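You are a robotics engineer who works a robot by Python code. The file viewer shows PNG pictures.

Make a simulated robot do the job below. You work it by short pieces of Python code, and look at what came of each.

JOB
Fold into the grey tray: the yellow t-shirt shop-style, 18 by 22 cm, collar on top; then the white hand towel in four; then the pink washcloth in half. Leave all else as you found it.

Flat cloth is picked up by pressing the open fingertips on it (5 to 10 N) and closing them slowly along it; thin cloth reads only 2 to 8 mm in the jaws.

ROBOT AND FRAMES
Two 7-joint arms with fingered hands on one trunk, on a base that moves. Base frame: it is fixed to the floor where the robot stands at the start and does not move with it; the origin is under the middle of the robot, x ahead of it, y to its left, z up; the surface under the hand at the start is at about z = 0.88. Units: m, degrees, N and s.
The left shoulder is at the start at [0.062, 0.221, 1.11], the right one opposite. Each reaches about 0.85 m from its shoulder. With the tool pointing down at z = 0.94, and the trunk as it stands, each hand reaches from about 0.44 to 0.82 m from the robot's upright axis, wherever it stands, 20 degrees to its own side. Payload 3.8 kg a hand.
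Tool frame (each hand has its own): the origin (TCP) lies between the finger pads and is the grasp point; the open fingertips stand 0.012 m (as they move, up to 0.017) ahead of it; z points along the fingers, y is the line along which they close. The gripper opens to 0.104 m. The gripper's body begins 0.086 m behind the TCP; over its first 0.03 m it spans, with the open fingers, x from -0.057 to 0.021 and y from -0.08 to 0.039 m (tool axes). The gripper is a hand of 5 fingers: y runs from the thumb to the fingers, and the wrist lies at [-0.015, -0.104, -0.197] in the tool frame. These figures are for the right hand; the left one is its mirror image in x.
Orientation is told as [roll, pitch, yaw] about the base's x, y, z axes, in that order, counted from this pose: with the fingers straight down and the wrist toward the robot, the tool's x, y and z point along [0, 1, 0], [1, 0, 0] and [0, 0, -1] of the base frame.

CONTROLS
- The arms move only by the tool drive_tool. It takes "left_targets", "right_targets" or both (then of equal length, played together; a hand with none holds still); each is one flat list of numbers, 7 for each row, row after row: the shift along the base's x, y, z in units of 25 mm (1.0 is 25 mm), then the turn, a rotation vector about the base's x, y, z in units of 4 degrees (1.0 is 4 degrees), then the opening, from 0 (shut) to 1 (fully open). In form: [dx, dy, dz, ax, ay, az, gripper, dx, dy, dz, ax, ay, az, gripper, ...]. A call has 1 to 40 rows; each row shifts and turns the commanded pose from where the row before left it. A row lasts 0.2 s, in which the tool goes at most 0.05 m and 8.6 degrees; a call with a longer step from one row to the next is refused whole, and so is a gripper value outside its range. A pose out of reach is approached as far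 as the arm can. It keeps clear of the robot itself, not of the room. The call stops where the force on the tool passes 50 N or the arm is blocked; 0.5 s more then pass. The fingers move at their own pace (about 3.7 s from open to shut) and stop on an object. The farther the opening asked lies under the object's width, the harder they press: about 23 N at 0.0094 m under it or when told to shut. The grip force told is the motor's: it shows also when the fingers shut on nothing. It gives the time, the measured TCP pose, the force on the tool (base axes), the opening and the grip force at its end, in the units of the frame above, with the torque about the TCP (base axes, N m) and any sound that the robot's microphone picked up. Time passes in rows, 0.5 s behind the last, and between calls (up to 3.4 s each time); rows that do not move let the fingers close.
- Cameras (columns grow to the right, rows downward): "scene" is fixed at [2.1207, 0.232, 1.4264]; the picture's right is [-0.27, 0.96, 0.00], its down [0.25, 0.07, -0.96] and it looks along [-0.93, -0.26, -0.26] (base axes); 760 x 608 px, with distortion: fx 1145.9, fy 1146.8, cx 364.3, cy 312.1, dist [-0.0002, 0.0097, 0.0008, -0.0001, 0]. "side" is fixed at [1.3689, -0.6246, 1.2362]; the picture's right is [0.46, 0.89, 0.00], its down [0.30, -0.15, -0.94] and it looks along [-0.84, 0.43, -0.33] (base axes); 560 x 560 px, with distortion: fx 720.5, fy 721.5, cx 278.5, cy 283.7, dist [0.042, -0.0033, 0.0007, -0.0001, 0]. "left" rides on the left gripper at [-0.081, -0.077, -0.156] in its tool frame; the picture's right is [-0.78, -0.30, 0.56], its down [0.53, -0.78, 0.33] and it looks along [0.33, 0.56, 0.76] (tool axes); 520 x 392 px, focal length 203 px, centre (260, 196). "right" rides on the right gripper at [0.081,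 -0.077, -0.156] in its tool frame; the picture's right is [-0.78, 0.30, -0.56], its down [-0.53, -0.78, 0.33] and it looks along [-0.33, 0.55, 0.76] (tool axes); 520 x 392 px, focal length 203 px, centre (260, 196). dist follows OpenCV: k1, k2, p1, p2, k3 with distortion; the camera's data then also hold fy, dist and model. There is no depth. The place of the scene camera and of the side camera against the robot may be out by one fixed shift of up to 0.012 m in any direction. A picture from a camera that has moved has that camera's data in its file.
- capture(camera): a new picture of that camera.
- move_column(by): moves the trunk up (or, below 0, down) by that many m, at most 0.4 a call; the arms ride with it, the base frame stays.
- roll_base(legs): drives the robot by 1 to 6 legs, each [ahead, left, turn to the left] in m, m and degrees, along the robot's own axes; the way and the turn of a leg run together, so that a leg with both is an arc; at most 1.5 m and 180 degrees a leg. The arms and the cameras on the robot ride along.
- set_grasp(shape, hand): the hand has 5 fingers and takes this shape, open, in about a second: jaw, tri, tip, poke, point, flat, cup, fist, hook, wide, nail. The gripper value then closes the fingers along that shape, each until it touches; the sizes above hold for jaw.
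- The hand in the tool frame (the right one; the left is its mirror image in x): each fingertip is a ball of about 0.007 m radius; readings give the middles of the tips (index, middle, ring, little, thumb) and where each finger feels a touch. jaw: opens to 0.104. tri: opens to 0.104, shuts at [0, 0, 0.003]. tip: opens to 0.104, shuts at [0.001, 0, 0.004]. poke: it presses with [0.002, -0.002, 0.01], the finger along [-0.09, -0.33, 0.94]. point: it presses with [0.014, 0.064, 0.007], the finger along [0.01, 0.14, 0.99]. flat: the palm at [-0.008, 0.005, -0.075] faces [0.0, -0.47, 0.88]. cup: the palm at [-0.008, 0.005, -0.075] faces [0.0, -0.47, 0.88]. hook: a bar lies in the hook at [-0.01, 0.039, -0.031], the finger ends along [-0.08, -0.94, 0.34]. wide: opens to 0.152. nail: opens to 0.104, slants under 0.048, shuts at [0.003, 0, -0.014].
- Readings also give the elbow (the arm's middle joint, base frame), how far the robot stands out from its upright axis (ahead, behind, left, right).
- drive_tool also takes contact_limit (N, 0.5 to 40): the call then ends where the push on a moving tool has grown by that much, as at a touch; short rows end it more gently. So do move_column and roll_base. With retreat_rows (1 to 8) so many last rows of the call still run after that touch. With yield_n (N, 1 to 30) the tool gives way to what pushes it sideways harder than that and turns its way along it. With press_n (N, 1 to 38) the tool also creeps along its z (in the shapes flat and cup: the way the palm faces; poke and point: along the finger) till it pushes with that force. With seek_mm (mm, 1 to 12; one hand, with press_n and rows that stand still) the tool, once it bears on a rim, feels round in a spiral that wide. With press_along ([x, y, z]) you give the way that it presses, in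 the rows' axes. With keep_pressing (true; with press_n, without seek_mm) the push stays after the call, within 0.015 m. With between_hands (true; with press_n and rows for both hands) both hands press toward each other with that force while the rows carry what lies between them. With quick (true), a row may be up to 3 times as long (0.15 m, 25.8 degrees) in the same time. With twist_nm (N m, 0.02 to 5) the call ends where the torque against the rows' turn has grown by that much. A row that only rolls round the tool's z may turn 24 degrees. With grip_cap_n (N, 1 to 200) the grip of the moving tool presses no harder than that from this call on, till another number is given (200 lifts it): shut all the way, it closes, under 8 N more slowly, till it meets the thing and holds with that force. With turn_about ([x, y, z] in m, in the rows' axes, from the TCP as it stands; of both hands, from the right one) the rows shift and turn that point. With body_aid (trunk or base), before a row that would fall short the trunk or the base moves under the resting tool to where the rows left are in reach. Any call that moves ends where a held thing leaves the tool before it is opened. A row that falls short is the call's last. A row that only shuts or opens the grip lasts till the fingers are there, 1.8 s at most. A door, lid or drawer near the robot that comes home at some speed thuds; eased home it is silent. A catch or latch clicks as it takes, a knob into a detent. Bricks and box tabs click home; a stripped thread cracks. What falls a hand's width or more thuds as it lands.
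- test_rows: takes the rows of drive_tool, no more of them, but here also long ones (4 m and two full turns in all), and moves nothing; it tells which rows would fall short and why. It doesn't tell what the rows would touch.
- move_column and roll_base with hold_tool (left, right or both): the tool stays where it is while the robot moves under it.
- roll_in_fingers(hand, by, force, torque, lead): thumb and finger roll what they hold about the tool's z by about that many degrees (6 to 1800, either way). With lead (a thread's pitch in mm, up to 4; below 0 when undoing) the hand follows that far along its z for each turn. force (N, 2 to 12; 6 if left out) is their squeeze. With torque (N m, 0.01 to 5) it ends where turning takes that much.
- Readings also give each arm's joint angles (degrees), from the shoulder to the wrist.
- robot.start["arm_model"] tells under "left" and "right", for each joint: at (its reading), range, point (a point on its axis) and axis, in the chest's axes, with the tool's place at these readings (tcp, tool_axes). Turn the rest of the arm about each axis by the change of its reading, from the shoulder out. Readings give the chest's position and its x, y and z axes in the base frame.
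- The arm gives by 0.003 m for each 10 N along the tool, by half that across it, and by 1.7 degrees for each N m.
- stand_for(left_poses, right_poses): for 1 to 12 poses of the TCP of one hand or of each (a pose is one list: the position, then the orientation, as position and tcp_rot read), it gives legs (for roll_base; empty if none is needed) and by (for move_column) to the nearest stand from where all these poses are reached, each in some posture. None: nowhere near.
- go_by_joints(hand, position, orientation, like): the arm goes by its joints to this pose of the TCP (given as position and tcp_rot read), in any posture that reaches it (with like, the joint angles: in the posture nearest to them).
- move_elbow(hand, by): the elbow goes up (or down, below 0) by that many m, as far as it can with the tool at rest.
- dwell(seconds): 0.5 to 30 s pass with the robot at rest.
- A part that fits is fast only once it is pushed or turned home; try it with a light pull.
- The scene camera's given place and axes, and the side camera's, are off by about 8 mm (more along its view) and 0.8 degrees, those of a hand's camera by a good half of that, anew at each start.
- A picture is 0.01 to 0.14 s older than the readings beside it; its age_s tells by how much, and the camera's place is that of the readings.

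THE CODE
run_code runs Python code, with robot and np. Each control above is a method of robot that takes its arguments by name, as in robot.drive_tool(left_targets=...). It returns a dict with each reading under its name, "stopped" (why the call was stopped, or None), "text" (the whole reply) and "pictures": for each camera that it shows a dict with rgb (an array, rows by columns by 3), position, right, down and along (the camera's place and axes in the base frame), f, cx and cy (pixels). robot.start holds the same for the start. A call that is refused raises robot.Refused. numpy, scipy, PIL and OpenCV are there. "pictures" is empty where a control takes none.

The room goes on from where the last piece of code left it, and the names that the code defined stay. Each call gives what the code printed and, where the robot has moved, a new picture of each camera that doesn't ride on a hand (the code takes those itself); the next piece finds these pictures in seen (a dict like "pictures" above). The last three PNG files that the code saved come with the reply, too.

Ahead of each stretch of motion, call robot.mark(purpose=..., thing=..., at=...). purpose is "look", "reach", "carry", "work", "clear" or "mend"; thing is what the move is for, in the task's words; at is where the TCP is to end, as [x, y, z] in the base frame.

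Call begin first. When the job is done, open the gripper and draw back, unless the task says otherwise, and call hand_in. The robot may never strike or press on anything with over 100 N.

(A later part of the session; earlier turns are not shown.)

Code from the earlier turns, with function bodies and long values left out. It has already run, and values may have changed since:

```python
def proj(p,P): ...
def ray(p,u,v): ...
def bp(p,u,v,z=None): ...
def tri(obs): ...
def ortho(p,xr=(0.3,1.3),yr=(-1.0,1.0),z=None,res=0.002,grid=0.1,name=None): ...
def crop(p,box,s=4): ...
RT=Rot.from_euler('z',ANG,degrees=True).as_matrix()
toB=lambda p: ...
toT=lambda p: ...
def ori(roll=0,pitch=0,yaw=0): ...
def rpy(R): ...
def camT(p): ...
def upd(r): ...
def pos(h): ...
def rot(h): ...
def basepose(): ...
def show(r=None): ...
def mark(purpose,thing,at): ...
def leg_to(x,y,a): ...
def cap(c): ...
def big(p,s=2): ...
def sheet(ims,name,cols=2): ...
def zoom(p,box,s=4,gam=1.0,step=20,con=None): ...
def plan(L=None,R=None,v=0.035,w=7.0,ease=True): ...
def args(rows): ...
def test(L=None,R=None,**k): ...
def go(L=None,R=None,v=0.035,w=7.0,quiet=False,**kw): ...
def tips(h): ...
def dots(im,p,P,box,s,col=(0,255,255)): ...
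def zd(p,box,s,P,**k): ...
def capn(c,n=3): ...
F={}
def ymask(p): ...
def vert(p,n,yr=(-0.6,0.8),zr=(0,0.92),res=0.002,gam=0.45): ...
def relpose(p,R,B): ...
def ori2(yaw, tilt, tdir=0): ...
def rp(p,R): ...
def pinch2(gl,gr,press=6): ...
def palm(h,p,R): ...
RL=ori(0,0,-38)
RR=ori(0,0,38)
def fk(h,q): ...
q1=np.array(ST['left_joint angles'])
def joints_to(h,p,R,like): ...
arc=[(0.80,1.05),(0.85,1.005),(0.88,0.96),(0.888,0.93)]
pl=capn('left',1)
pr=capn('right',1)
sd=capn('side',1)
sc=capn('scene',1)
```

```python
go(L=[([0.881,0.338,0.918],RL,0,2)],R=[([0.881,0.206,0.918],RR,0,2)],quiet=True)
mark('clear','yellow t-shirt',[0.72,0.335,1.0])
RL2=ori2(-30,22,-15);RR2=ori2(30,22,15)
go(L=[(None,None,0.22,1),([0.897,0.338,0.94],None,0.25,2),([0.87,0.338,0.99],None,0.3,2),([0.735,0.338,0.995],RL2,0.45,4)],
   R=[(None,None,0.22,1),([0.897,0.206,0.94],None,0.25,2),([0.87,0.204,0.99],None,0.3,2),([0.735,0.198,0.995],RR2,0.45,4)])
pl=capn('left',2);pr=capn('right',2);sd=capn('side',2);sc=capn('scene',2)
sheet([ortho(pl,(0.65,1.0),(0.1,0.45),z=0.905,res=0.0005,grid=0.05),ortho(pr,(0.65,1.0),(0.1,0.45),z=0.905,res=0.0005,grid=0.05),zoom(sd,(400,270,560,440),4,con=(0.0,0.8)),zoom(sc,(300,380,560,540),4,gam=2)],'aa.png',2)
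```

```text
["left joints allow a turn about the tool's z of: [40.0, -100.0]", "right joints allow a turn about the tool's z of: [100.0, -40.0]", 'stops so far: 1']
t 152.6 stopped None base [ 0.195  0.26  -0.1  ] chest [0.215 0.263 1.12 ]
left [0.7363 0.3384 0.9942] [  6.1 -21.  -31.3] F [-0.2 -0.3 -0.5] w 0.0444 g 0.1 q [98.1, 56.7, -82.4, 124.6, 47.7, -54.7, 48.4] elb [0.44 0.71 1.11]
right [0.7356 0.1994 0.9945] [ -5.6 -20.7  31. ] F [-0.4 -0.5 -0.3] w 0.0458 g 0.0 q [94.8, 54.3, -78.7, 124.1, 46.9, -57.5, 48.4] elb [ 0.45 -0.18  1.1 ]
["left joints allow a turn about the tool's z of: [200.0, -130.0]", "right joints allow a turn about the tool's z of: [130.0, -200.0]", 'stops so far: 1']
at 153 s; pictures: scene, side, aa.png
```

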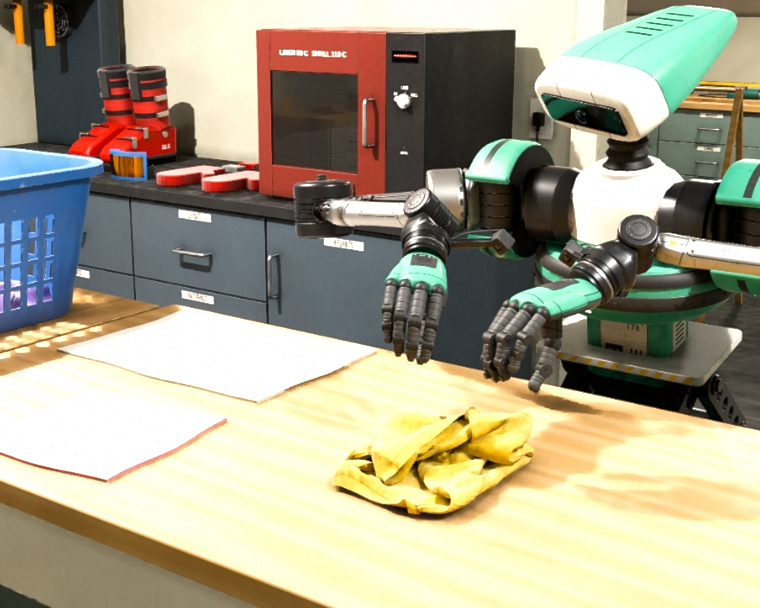

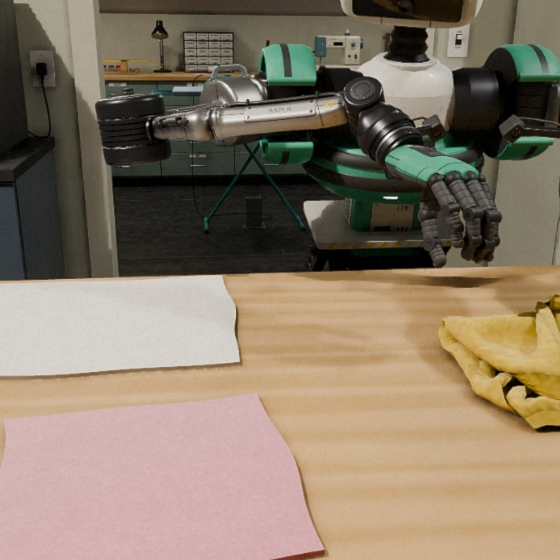

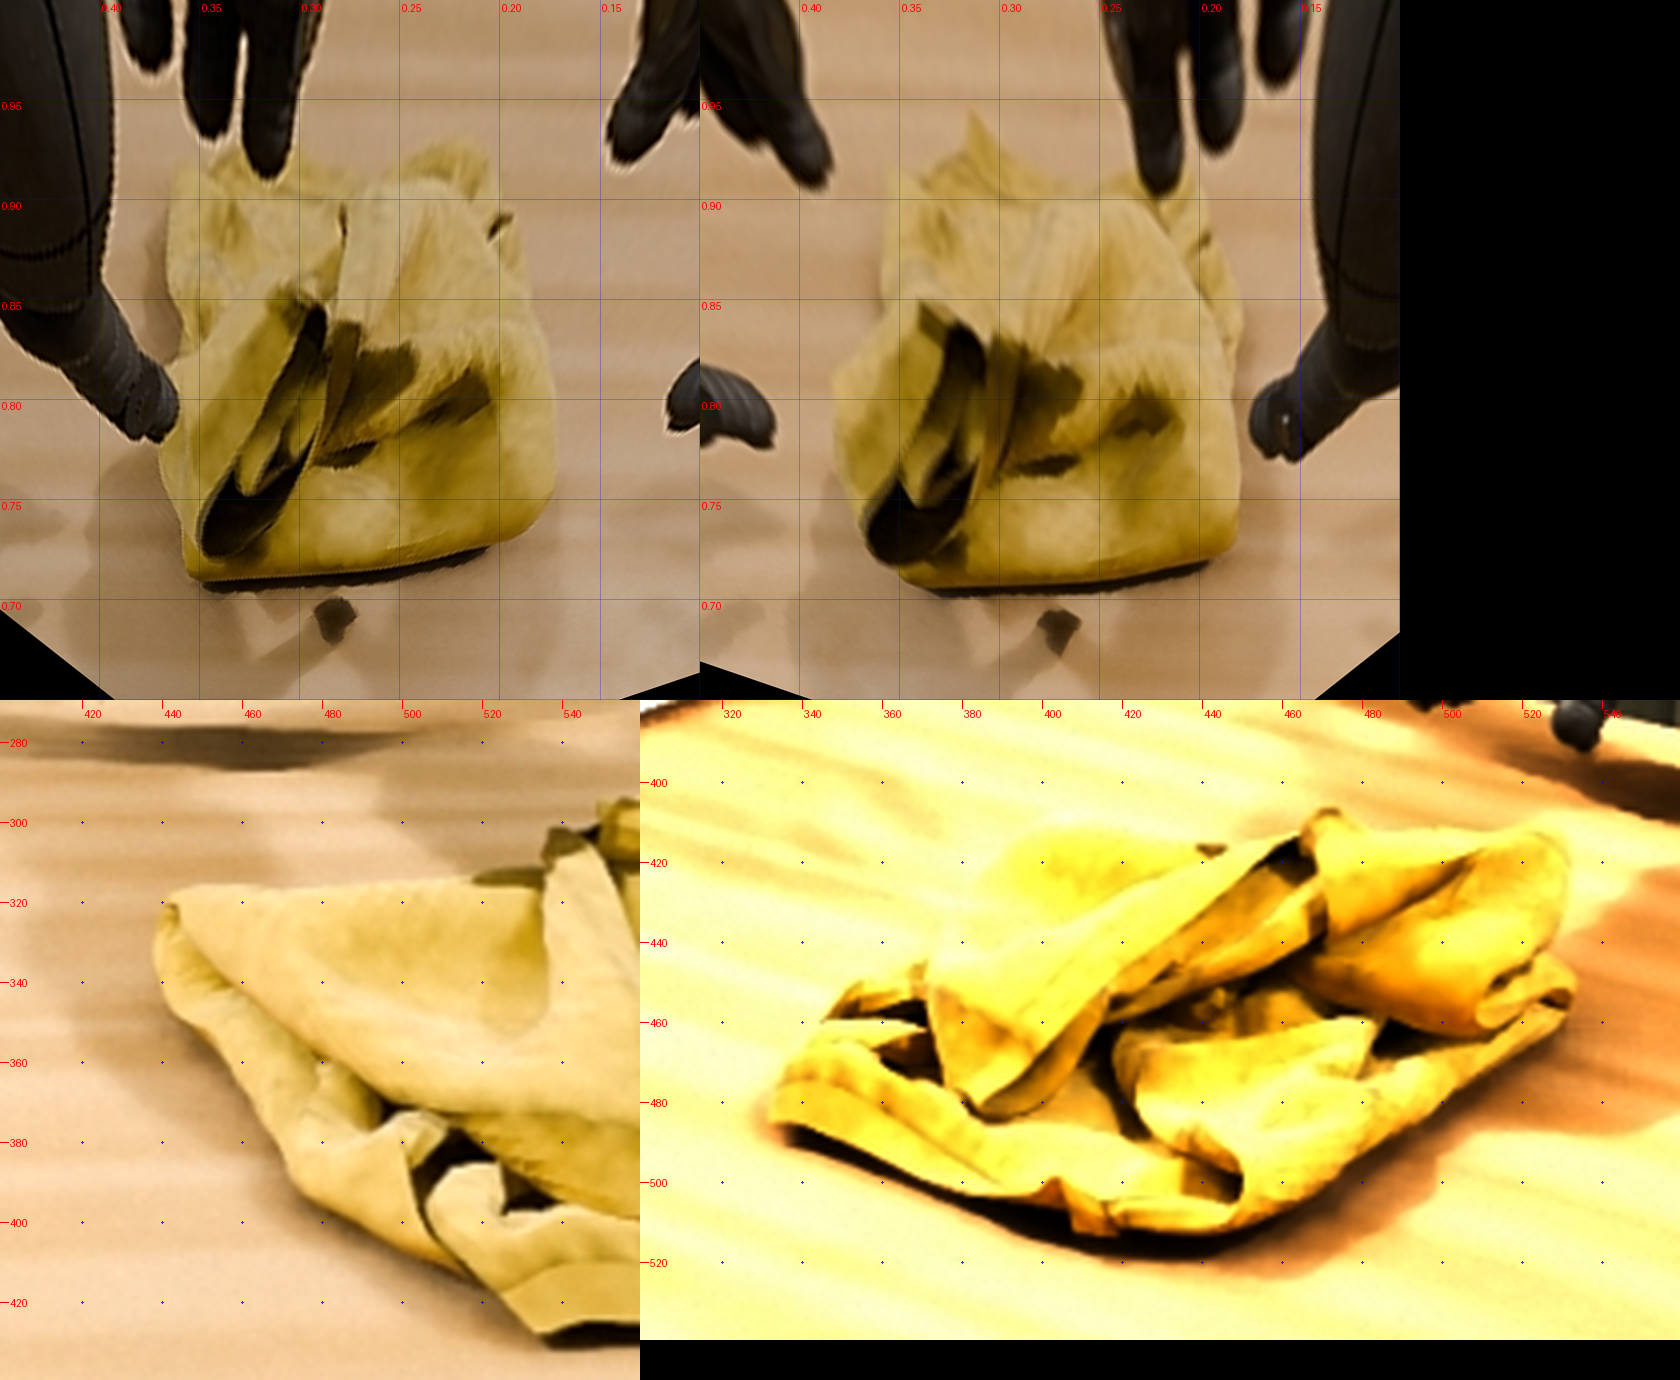

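```python
sheet([zoom(pl,(230,120,440,330),4.5,con=(0.03,0.8),step=10),zoom(pr,(80,120,290,330),4.5,con=(0.03,0.8),step=10)],'ab.png',2)
zoom(sc,(320,390,550,530),6,gam=2.6,step=10).save('ac.png')
```

```text
at 153 s; pictures: ab.png, ac.png
```

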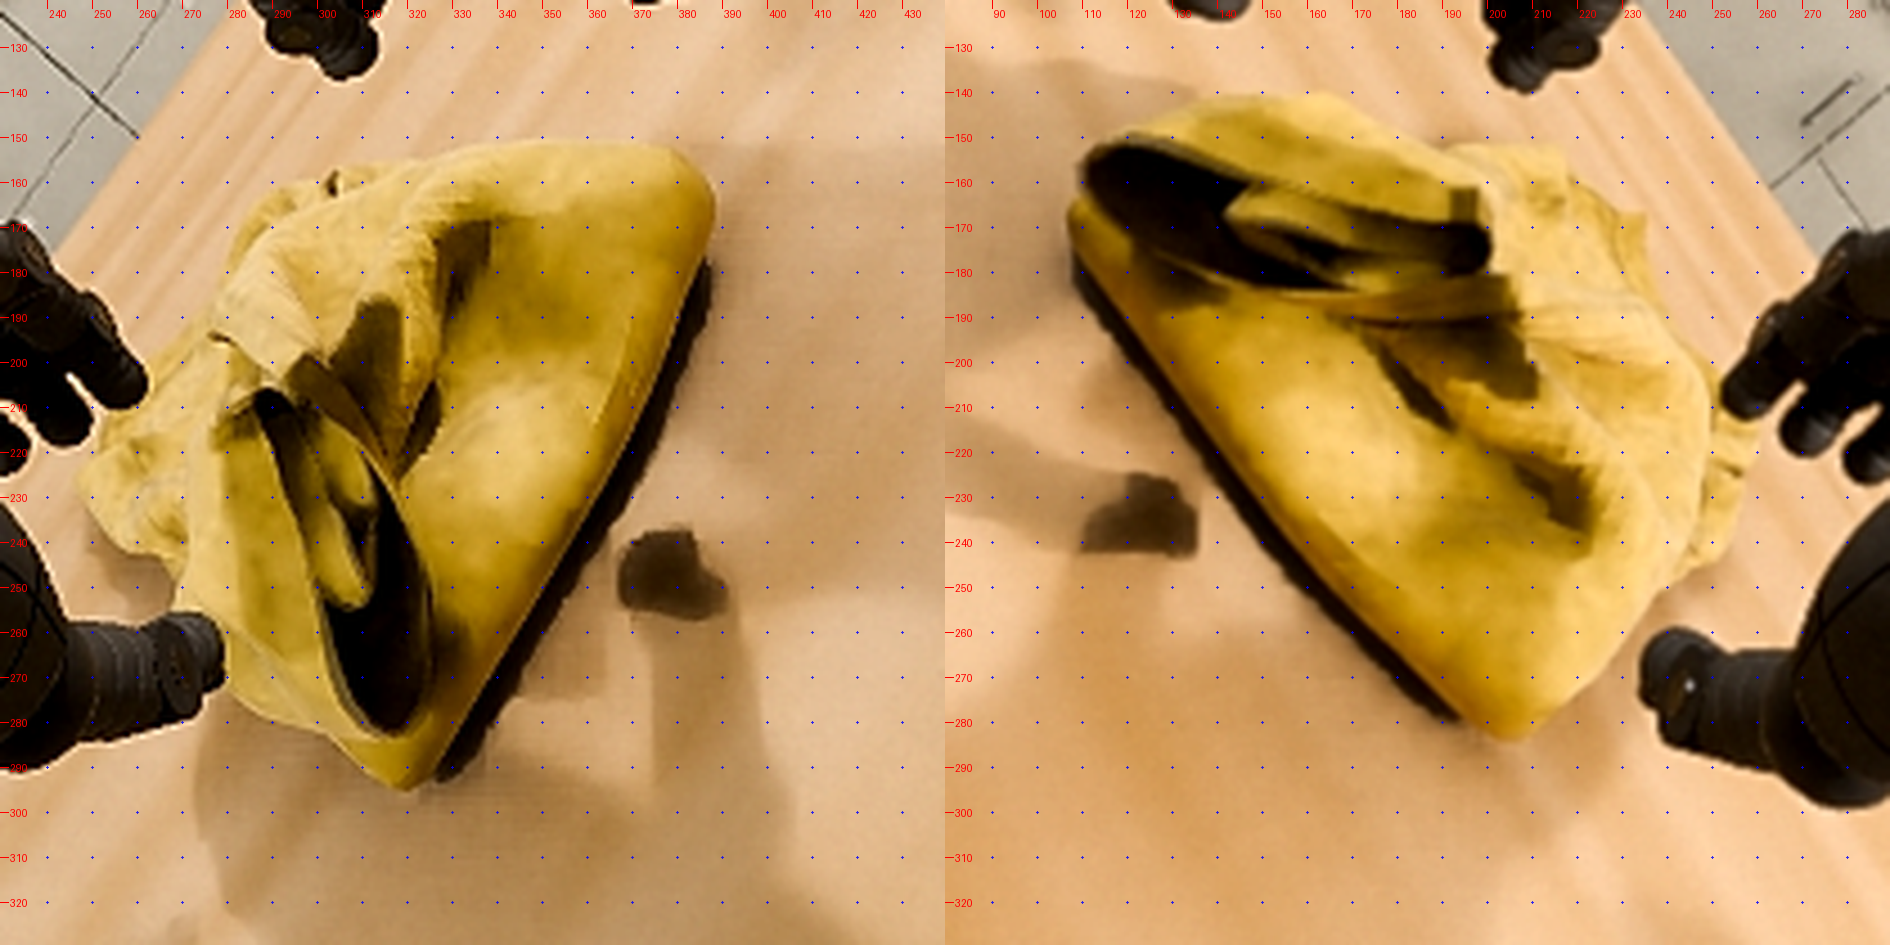

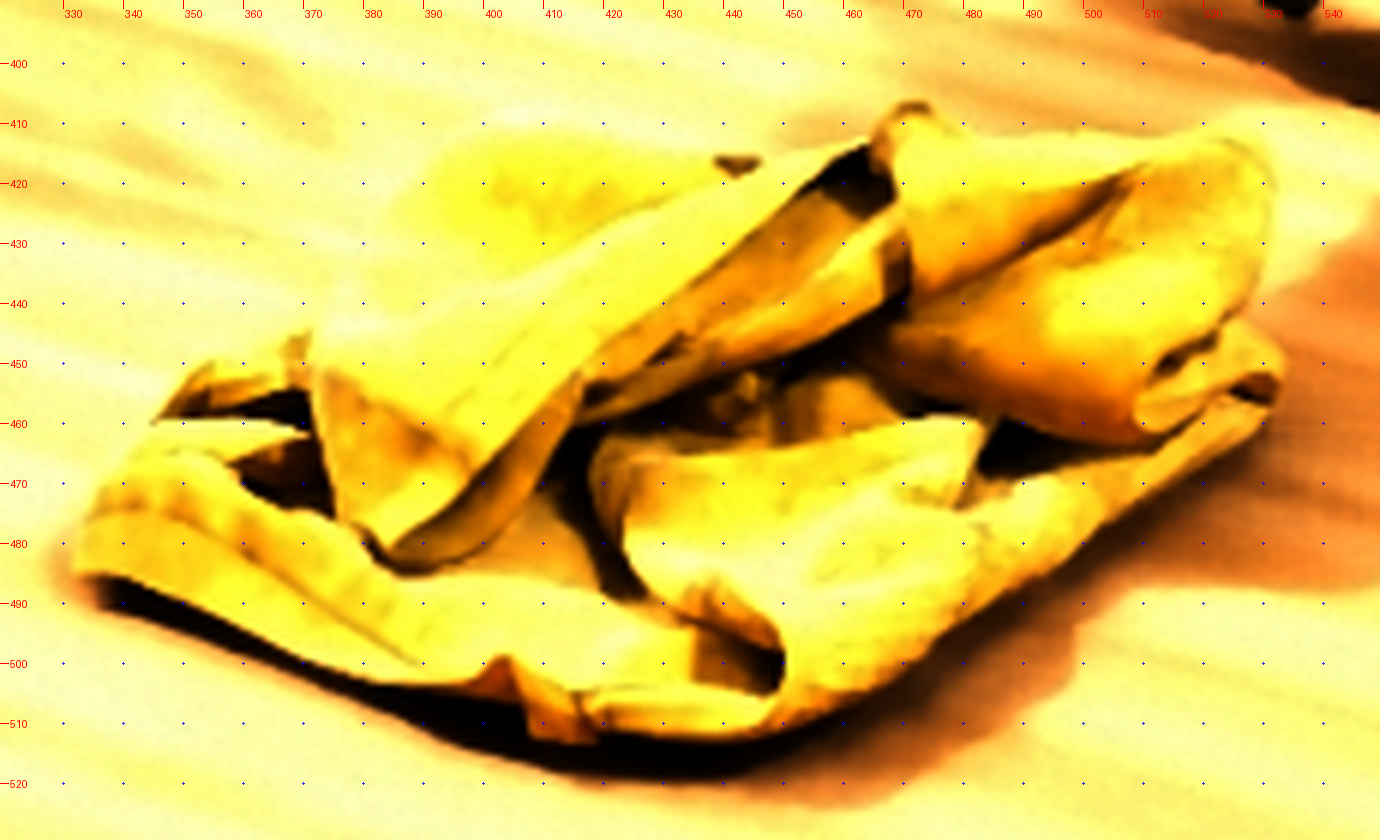

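```python
for n,o in dict(outer=[(pl,317,282),(pr,110,156)],inner=[(pl,306,253),(pr,142,165)],flapend=[(pl,287,207),(pr,198,177),(sc,470,409)],leftrim=[(pl,301,252),(pr,146,159)],rightrim=[(pl,325,255),(pr,142,181)],rcorner=[(sc,385,482),(pr,233,193),(pl,277,193)],foldL=[(pl,319,294),(pr,107,167),(sc,532,451)],foldR=[(pl,384,156),(pr,204,283),(sd,442,320)]).items():
    X,e=tri(o);F[n]=X;print(n,X,np.round(e,4))
```

```text
outer [0.7033 0.3436 0.9305] [0.0013 0.0013]
inner [0.7289 0.3283 0.9336] [0.0031 0.0031]
flapend [0.7707 0.2957 0.9547] [0.0059 0.0071 0.0029]
leftrim [0.7308 0.3306 0.9399] [0.002 0.002]
rightrim [0.7282 0.3184 0.9142] [0.0006 0.0006]
rcorner [0.9034 0.2708 0.8969] [0.0042 0.006  0.0058]
foldL [0.7168 0.3555 0.8973] [0.0019 0.0024 0.0013]
foldR [0.7293 0.188  0.9144] [0.0066 0.0073 0.0023]
at 153 s; pictures: none, as the robot has not moved
```

```python
Rm=ori(0,0,-95)
W1=[([0.727,0.332,0.975],Rm,0.45),([0.727,0.330,0.930],Rm,0.45,3),(None,None,0,1),(None,None,0,1)]
W2=[([0.74,0.332,0.965],Rm,0,2),([0.79,0.335,0.995],ori2(-100,8,0),0,2)]
W3=[([0.85,0.338,0.985],ori2(-108,16,0),0,2),([0.893,0.338,0.935],ori2(-112,22,0),0,3)]
test(L=W1+W2+W3)
mark('mend','yellow t-shirt',[0.893,0.338,0.935])
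go(L=W1,quiet=True); pl=capn('left',1); a=zoom(pl,(180,120,420,350),3.5,con=(0.03,0.8))
go(L=W2)
pl=capn('left',1);pr=capn('right',1);sc=capn('scene',1)
sheet([a,zoom(pl,(180,120,420,350),3.5,con=(0.03,0.8)),zoom(pr,(60,60,300,300),3.5,con=(0.03,0.8)),zoom(sc,(300,340,560,540),4,gam=2)],'ad.png',2)
```

```text
24 rows: every row is in reach
left fingertips at the last pose, as now bent (base frame): [[0.931, -0.017, 0.926], [0.942, -0.028, 0.932], [0.952, -0.039, 0.942], [0.957, -0.049, 0.958], [0.975, 0.025, 0.937]]
['left_mean force: [-0.14, -0.63, 0.93]', 'right_mean force: [-0.41, -0.31, -0.2]', "left joints allow a turn about the tool's z of: [110.0, -160.0]", 'stops so far: 1']
t 160.4 stopped None base [ 0.195  0.26  -0.1  ] chest [0.214 0.263 1.119]
left [0.7894 0.3347 0.9955] [   7.5    1.9 -100.1] F [-0.2 -0.2  0.3] w 0.0 g 23.4 q [103.2, 29.5, -79.5, 66.5, 115.8, -79.7, -65.3] elb [0.52 0.6  1.13]
right [0.7352 0.1987 0.9951] [ -6.1 -20.9  31.2] F [-0.2 -0.3 -0.3] w 0.0458 g 0.0 q [96.2, 54.4, -80.0, 124.3, 46.7, -57.2, 49.0] elb [ 0.45 -0.18  1.1 ]
["left joints allow a turn about the tool's z of: [50.0, -220.0]", 'stops so far: 1']
at 161 s; pictures: scene, side, ad.png
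```

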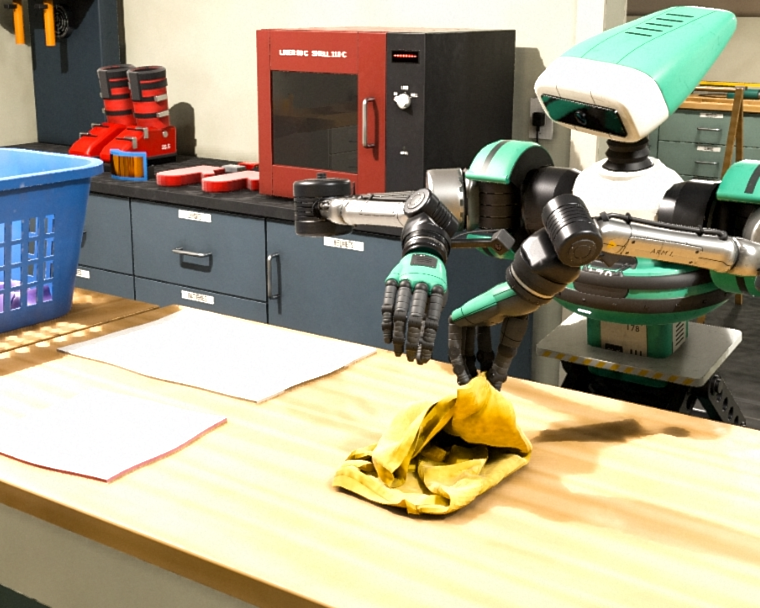

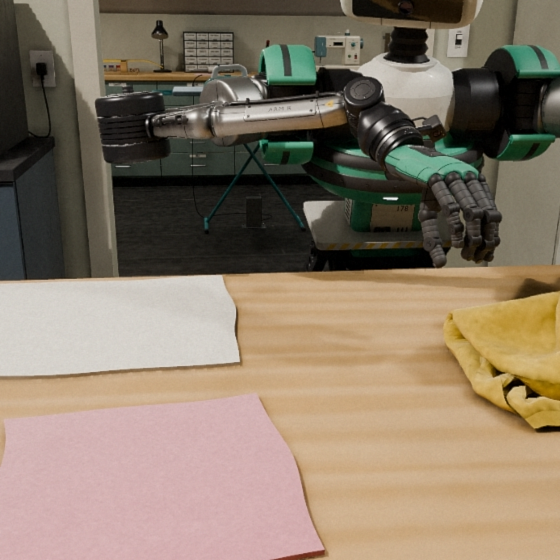

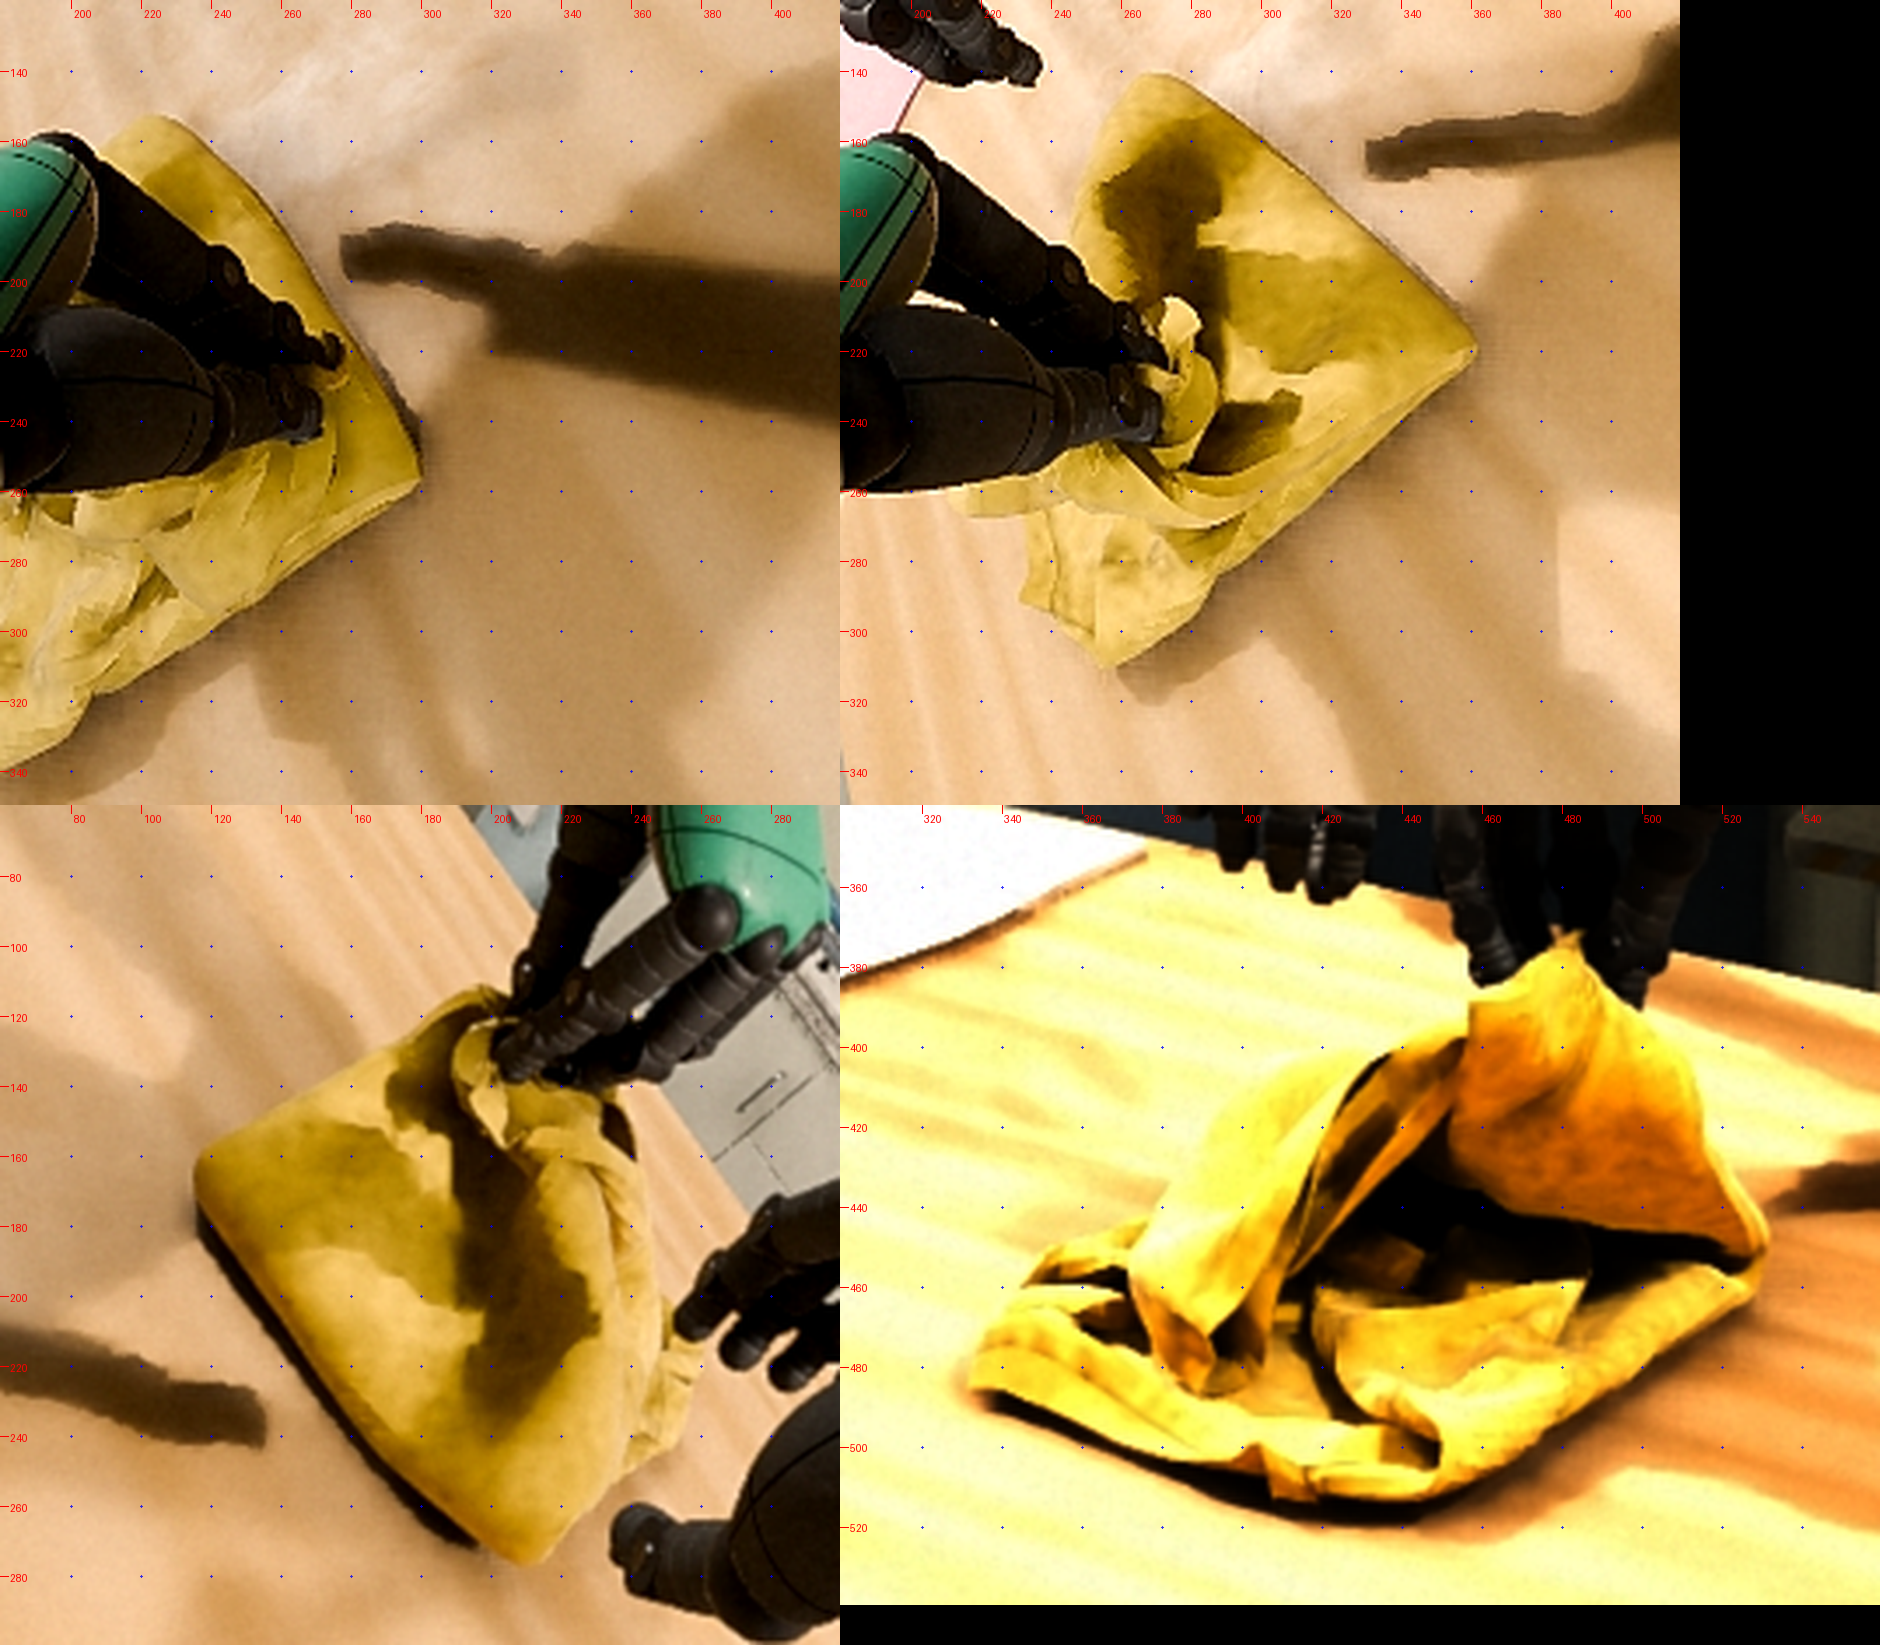

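```python
sd=capn('side',2);sc=capn('scene',2);pr=capn('right',2)
print(tri([(sc,371,455),(pr,248,214)]),tri([(sc,392,486),(pr,236,196)]))
Ps=np.array([[0.88,0.235,0.925],[0.9,0.27,0.897],[0.88,0.26,0.935],[0.86,0.22,0.925]])
sheet([zd(sc,(330,390,470,510),7,Ps,gam=2.6,step=10),zd(sd,(460,300,560,430),6.5,Ps,con=(0,0.8),step=10),zd(pr,(180,130,290,270),6,Ps,con=(0.1,0.85),step=10)],'ae.png',2)
```

```text
(array([0.8696, 0.2213, 0.9111]), [0.0016863503432822291, 0.0016863503432823362]) (array([0.8954, 0.2653, 0.8935]), [0.005508171740900773, 0.005508171740900744])
at 161 s; pictures: ae.png
```

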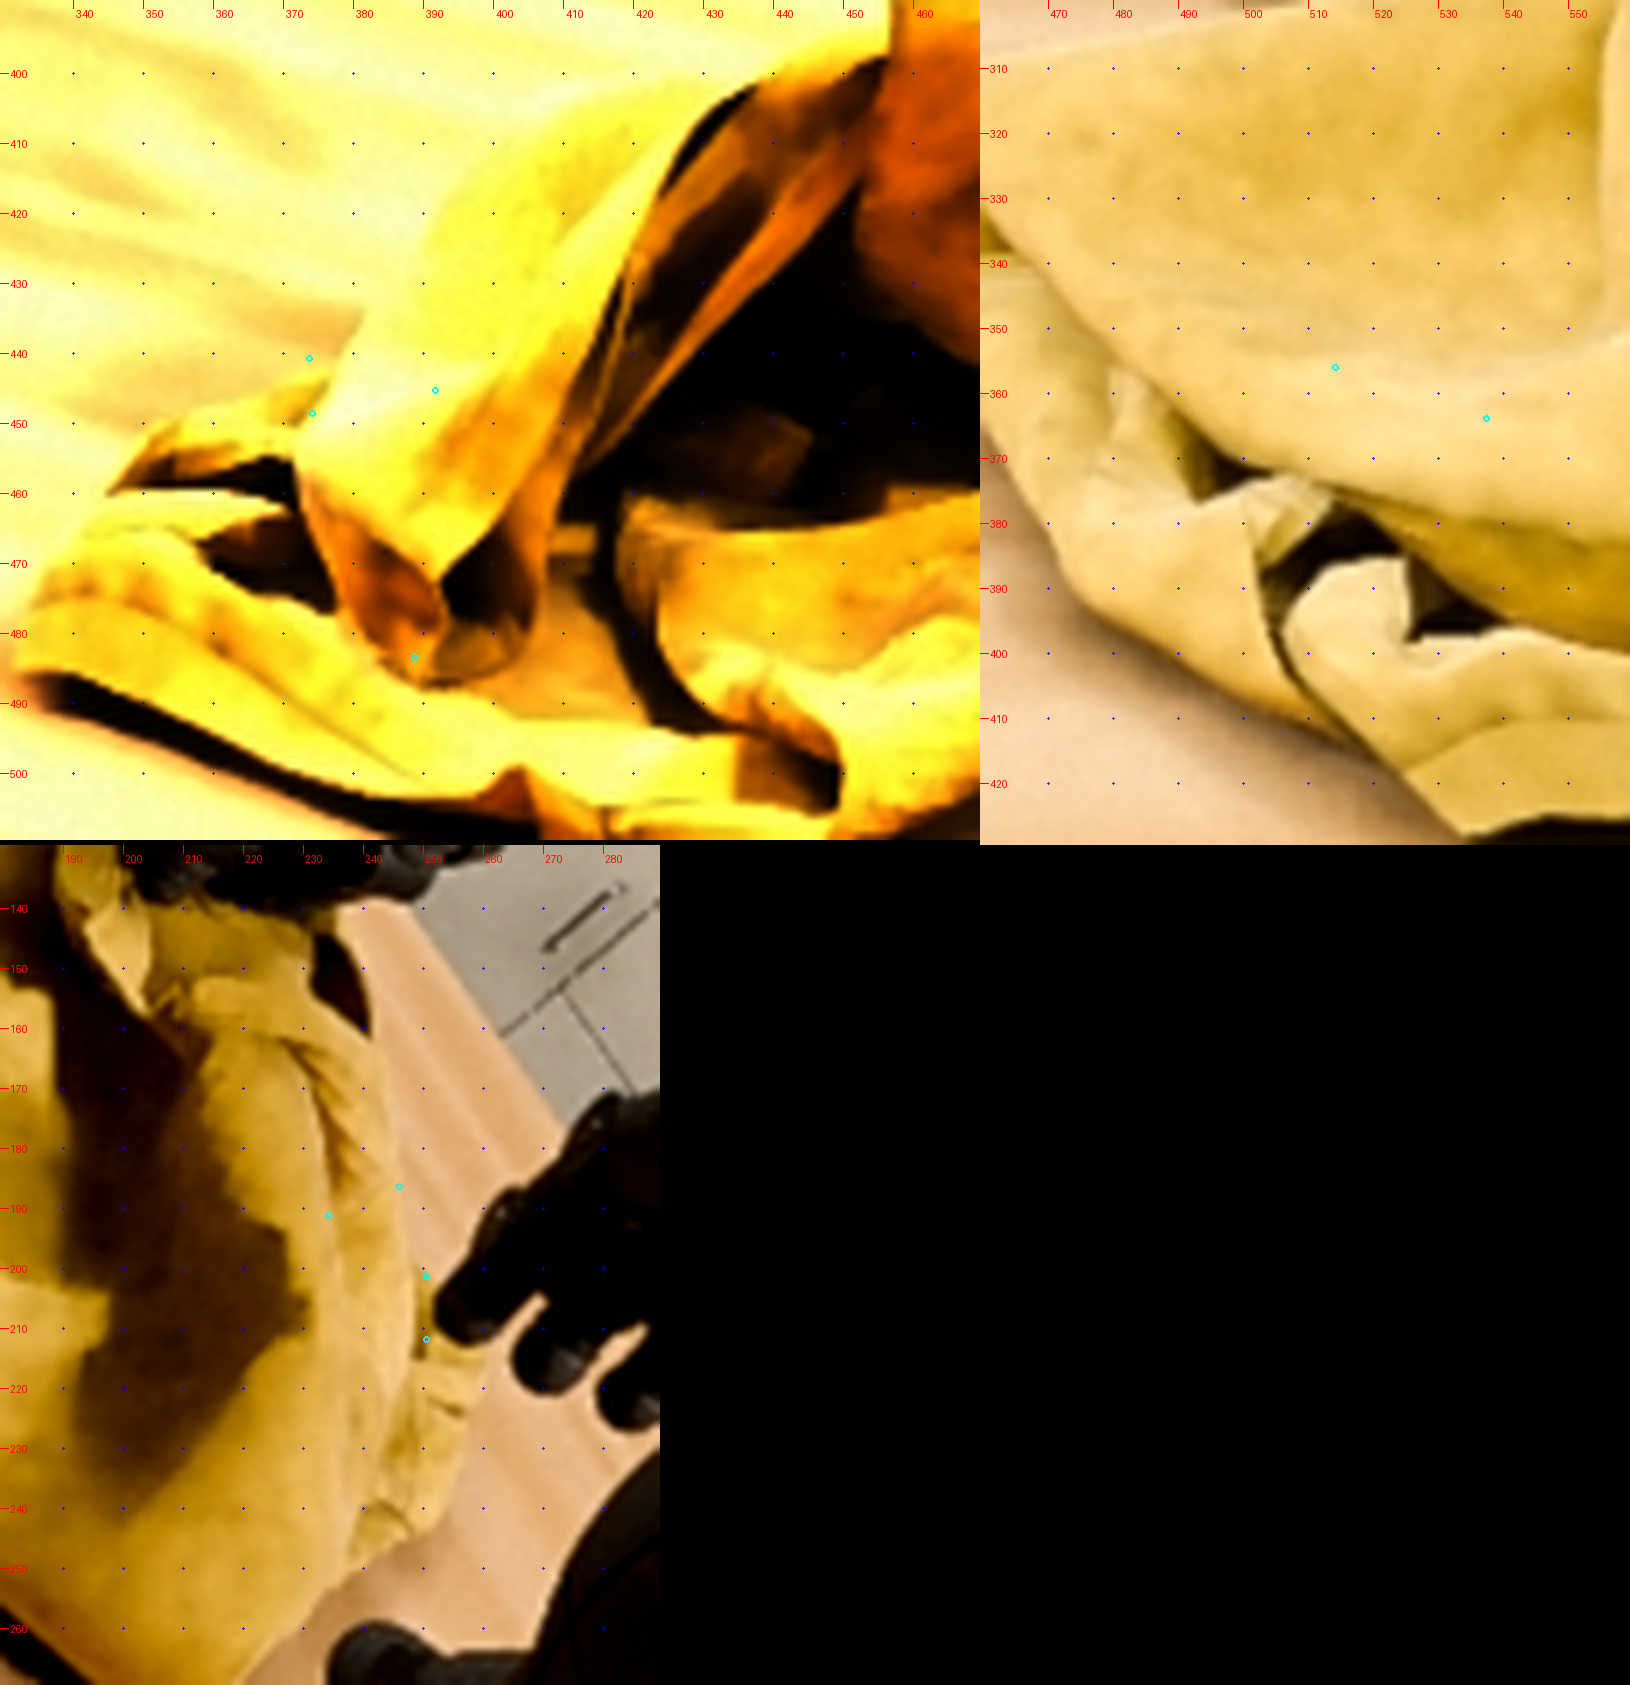

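```python
W3=[([0.85,0.338,0.985],ori2(-108,16,0),0,2),([0.893,0.338,0.932],ori2(-112,22,0),0,3)]
go(L=W3)
pr=capn('right',1);sc=capn('scene',1);pl=capn('left',1)
sheet([ortho(pl,(0.65,1.0),(0.1,0.45),z=0.91,res=0.0005,grid=0.05),ortho(pr,(0.65,1.0),(0.1,0.45),z=0.91,res=0.0005,grid=0.05),zoom(sc,(300,380,560,540),4.5,gam=2.3)],'af.png',2)
```

```text
t 162.5 stopped None base [ 0.195  0.26  -0.1  ] chest [0.214 0.263 1.119]
left [0.8923 0.3383 0.9315] [  20.7    7.7 -110.6] F [-0.3 -0.4  0.1] w 0.0 g 23.2 q [99.3, 8.8, -76.9, 26.8, 109.4, -79.4, -103.2] elb [0.55 0.5  1.11]
right [0.7349 0.199  0.9957] [ -6.1 -21.   31.2] F [-0.3 -0.6  0. ] w 0.0458 g 0.0 q [96.3, 54.3, -80.0, 124.3, 46.7, -57.3, 49.0] elb [ 0.45 -0.18  1.1 ]
["left joints allow a turn about the tool's z of: [0.0, -60.0]", 'stops so far: 1']
at 163 s; pictures: scene, side, af.png
```

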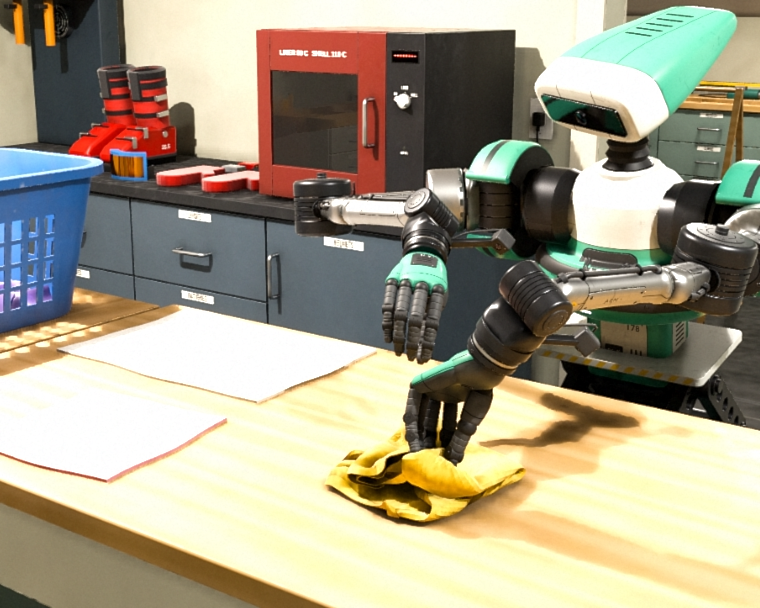

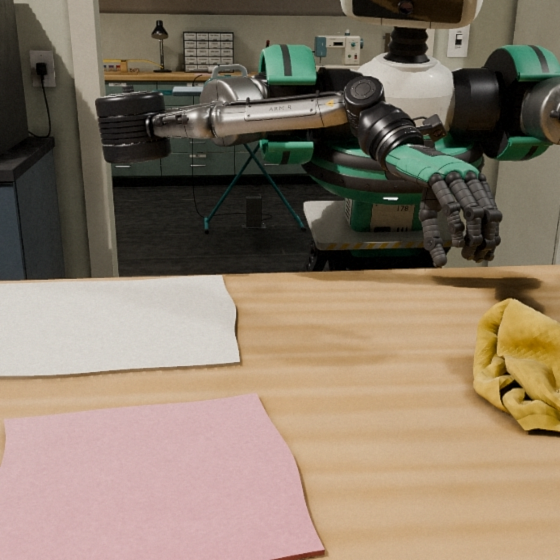

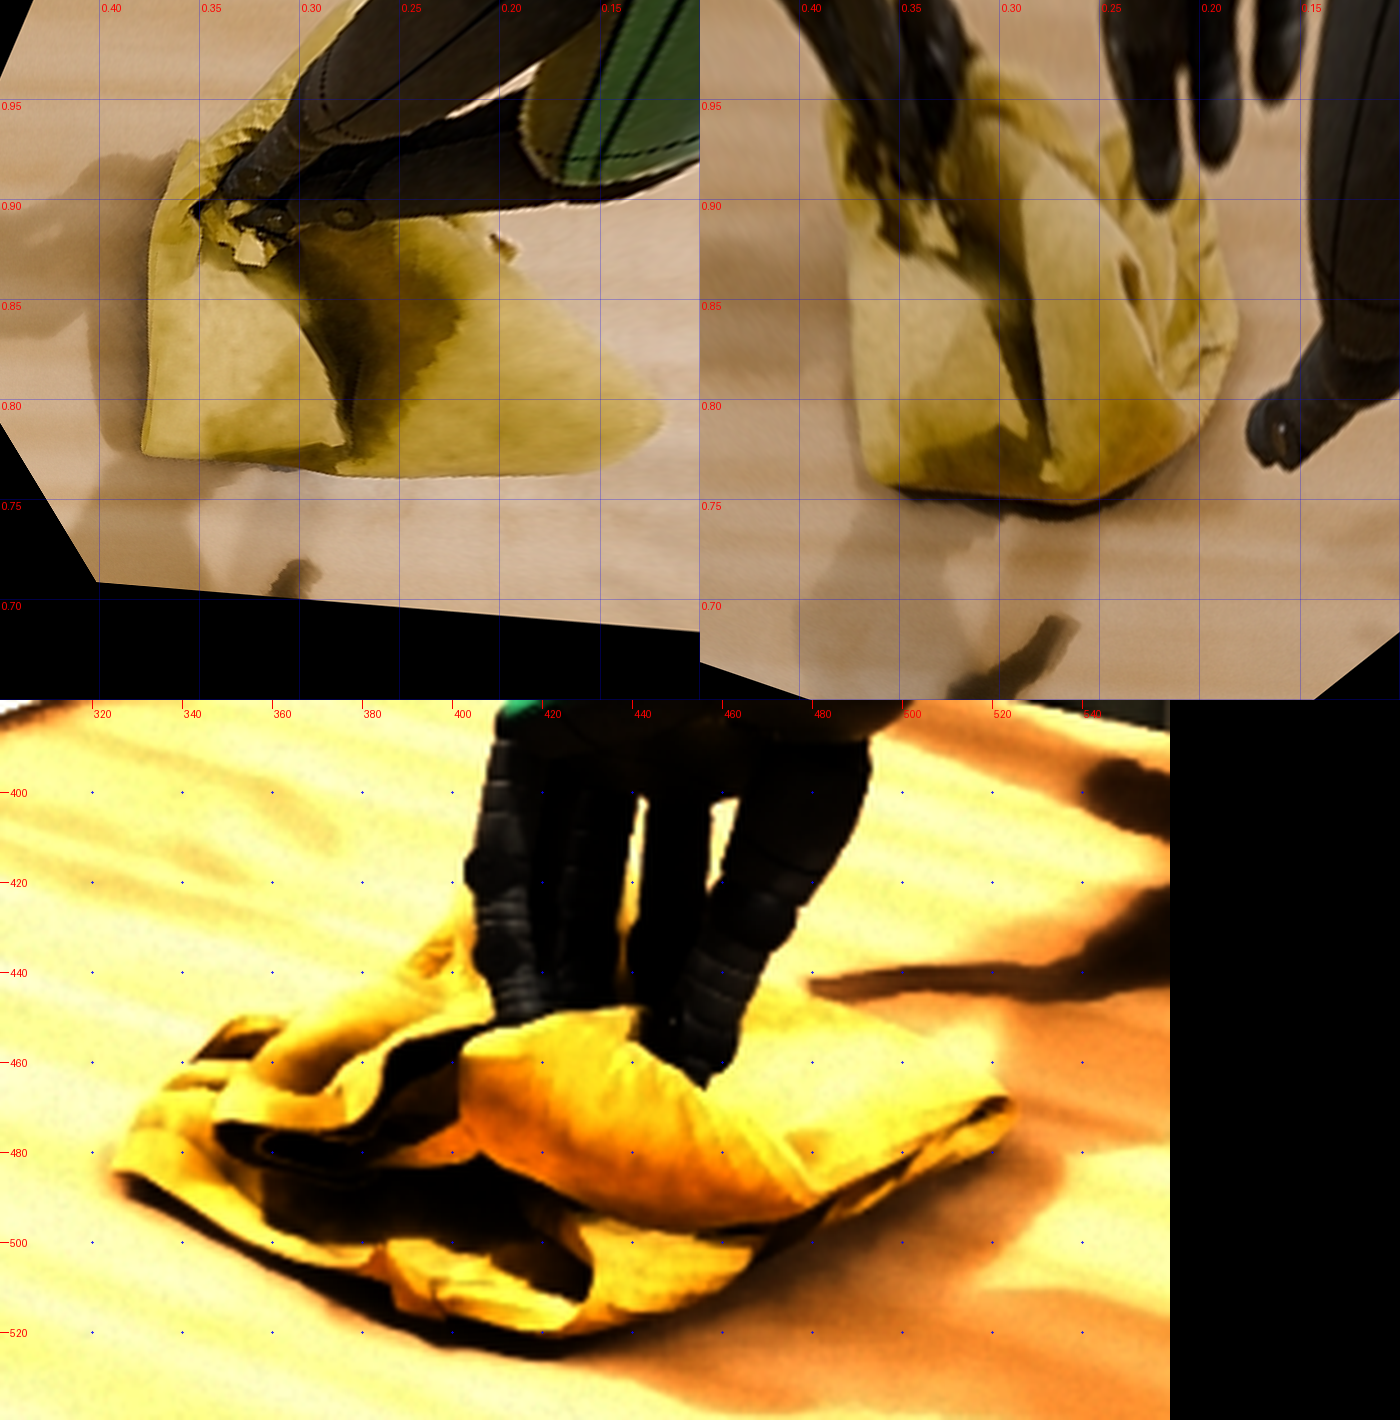

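```python
mark('mend','yellow t-shirt',[0.86,0.345,1.02])
go(L=[([0.872,0.34,0.932],None,0,2),(None,None,0.4,1),([0.868,0.342,0.975],None,0.4,2),([0.86,0.345,1.03],ori2(-90,18,0),0.4,3)])
pr=capn('right',2);sc=capn('scene',2);pl=capn('left',2);sd=capn('side',2)
sheet([ortho(pl,(0.65,1.0),(0.1,0.45),z=0.915,res=0.0005,grid=0.05),ortho(pr,(0.65,1.0),(0.1,0.45),z=0.915,res=0.0005,grid=0.05),zoom(sc,(300,380,560,540),4.5,gam=2.3),zoom(sd,(440,270,560,440),4.2,con=(0.0,0.8))],'ag.png',2)
```

```text
t 165.7 stopped None base [ 0.195  0.26  -0.1  ] chest [0.214 0.263 1.118]
left [0.8606 0.3454 1.0308] [ 18.2   0.2 -89.7] F [ 0.2 -0.3 -0.2] w 0.0409 g 0.0 q [106.1, 26.7, -78.9, 58.0, 110.6, -71.2, -65.5] elb [0.53 0.59 1.14]
right [0.735  0.199  0.9956] [ -6.1 -21.   31.2] F [-0.3 -0.6 -0.3] w 0.0458 g 0.0 q [96.3, 54.4, -79.9, 124.3, 46.8, -57.4, 49.0] elb [ 0.45 -0.18  1.1 ]
["left joints allow a turn about the tool's z of: [20.0, -190.0]", 'stops so far: 1']
at 166 s; pictures: scene, side, ag.png
```

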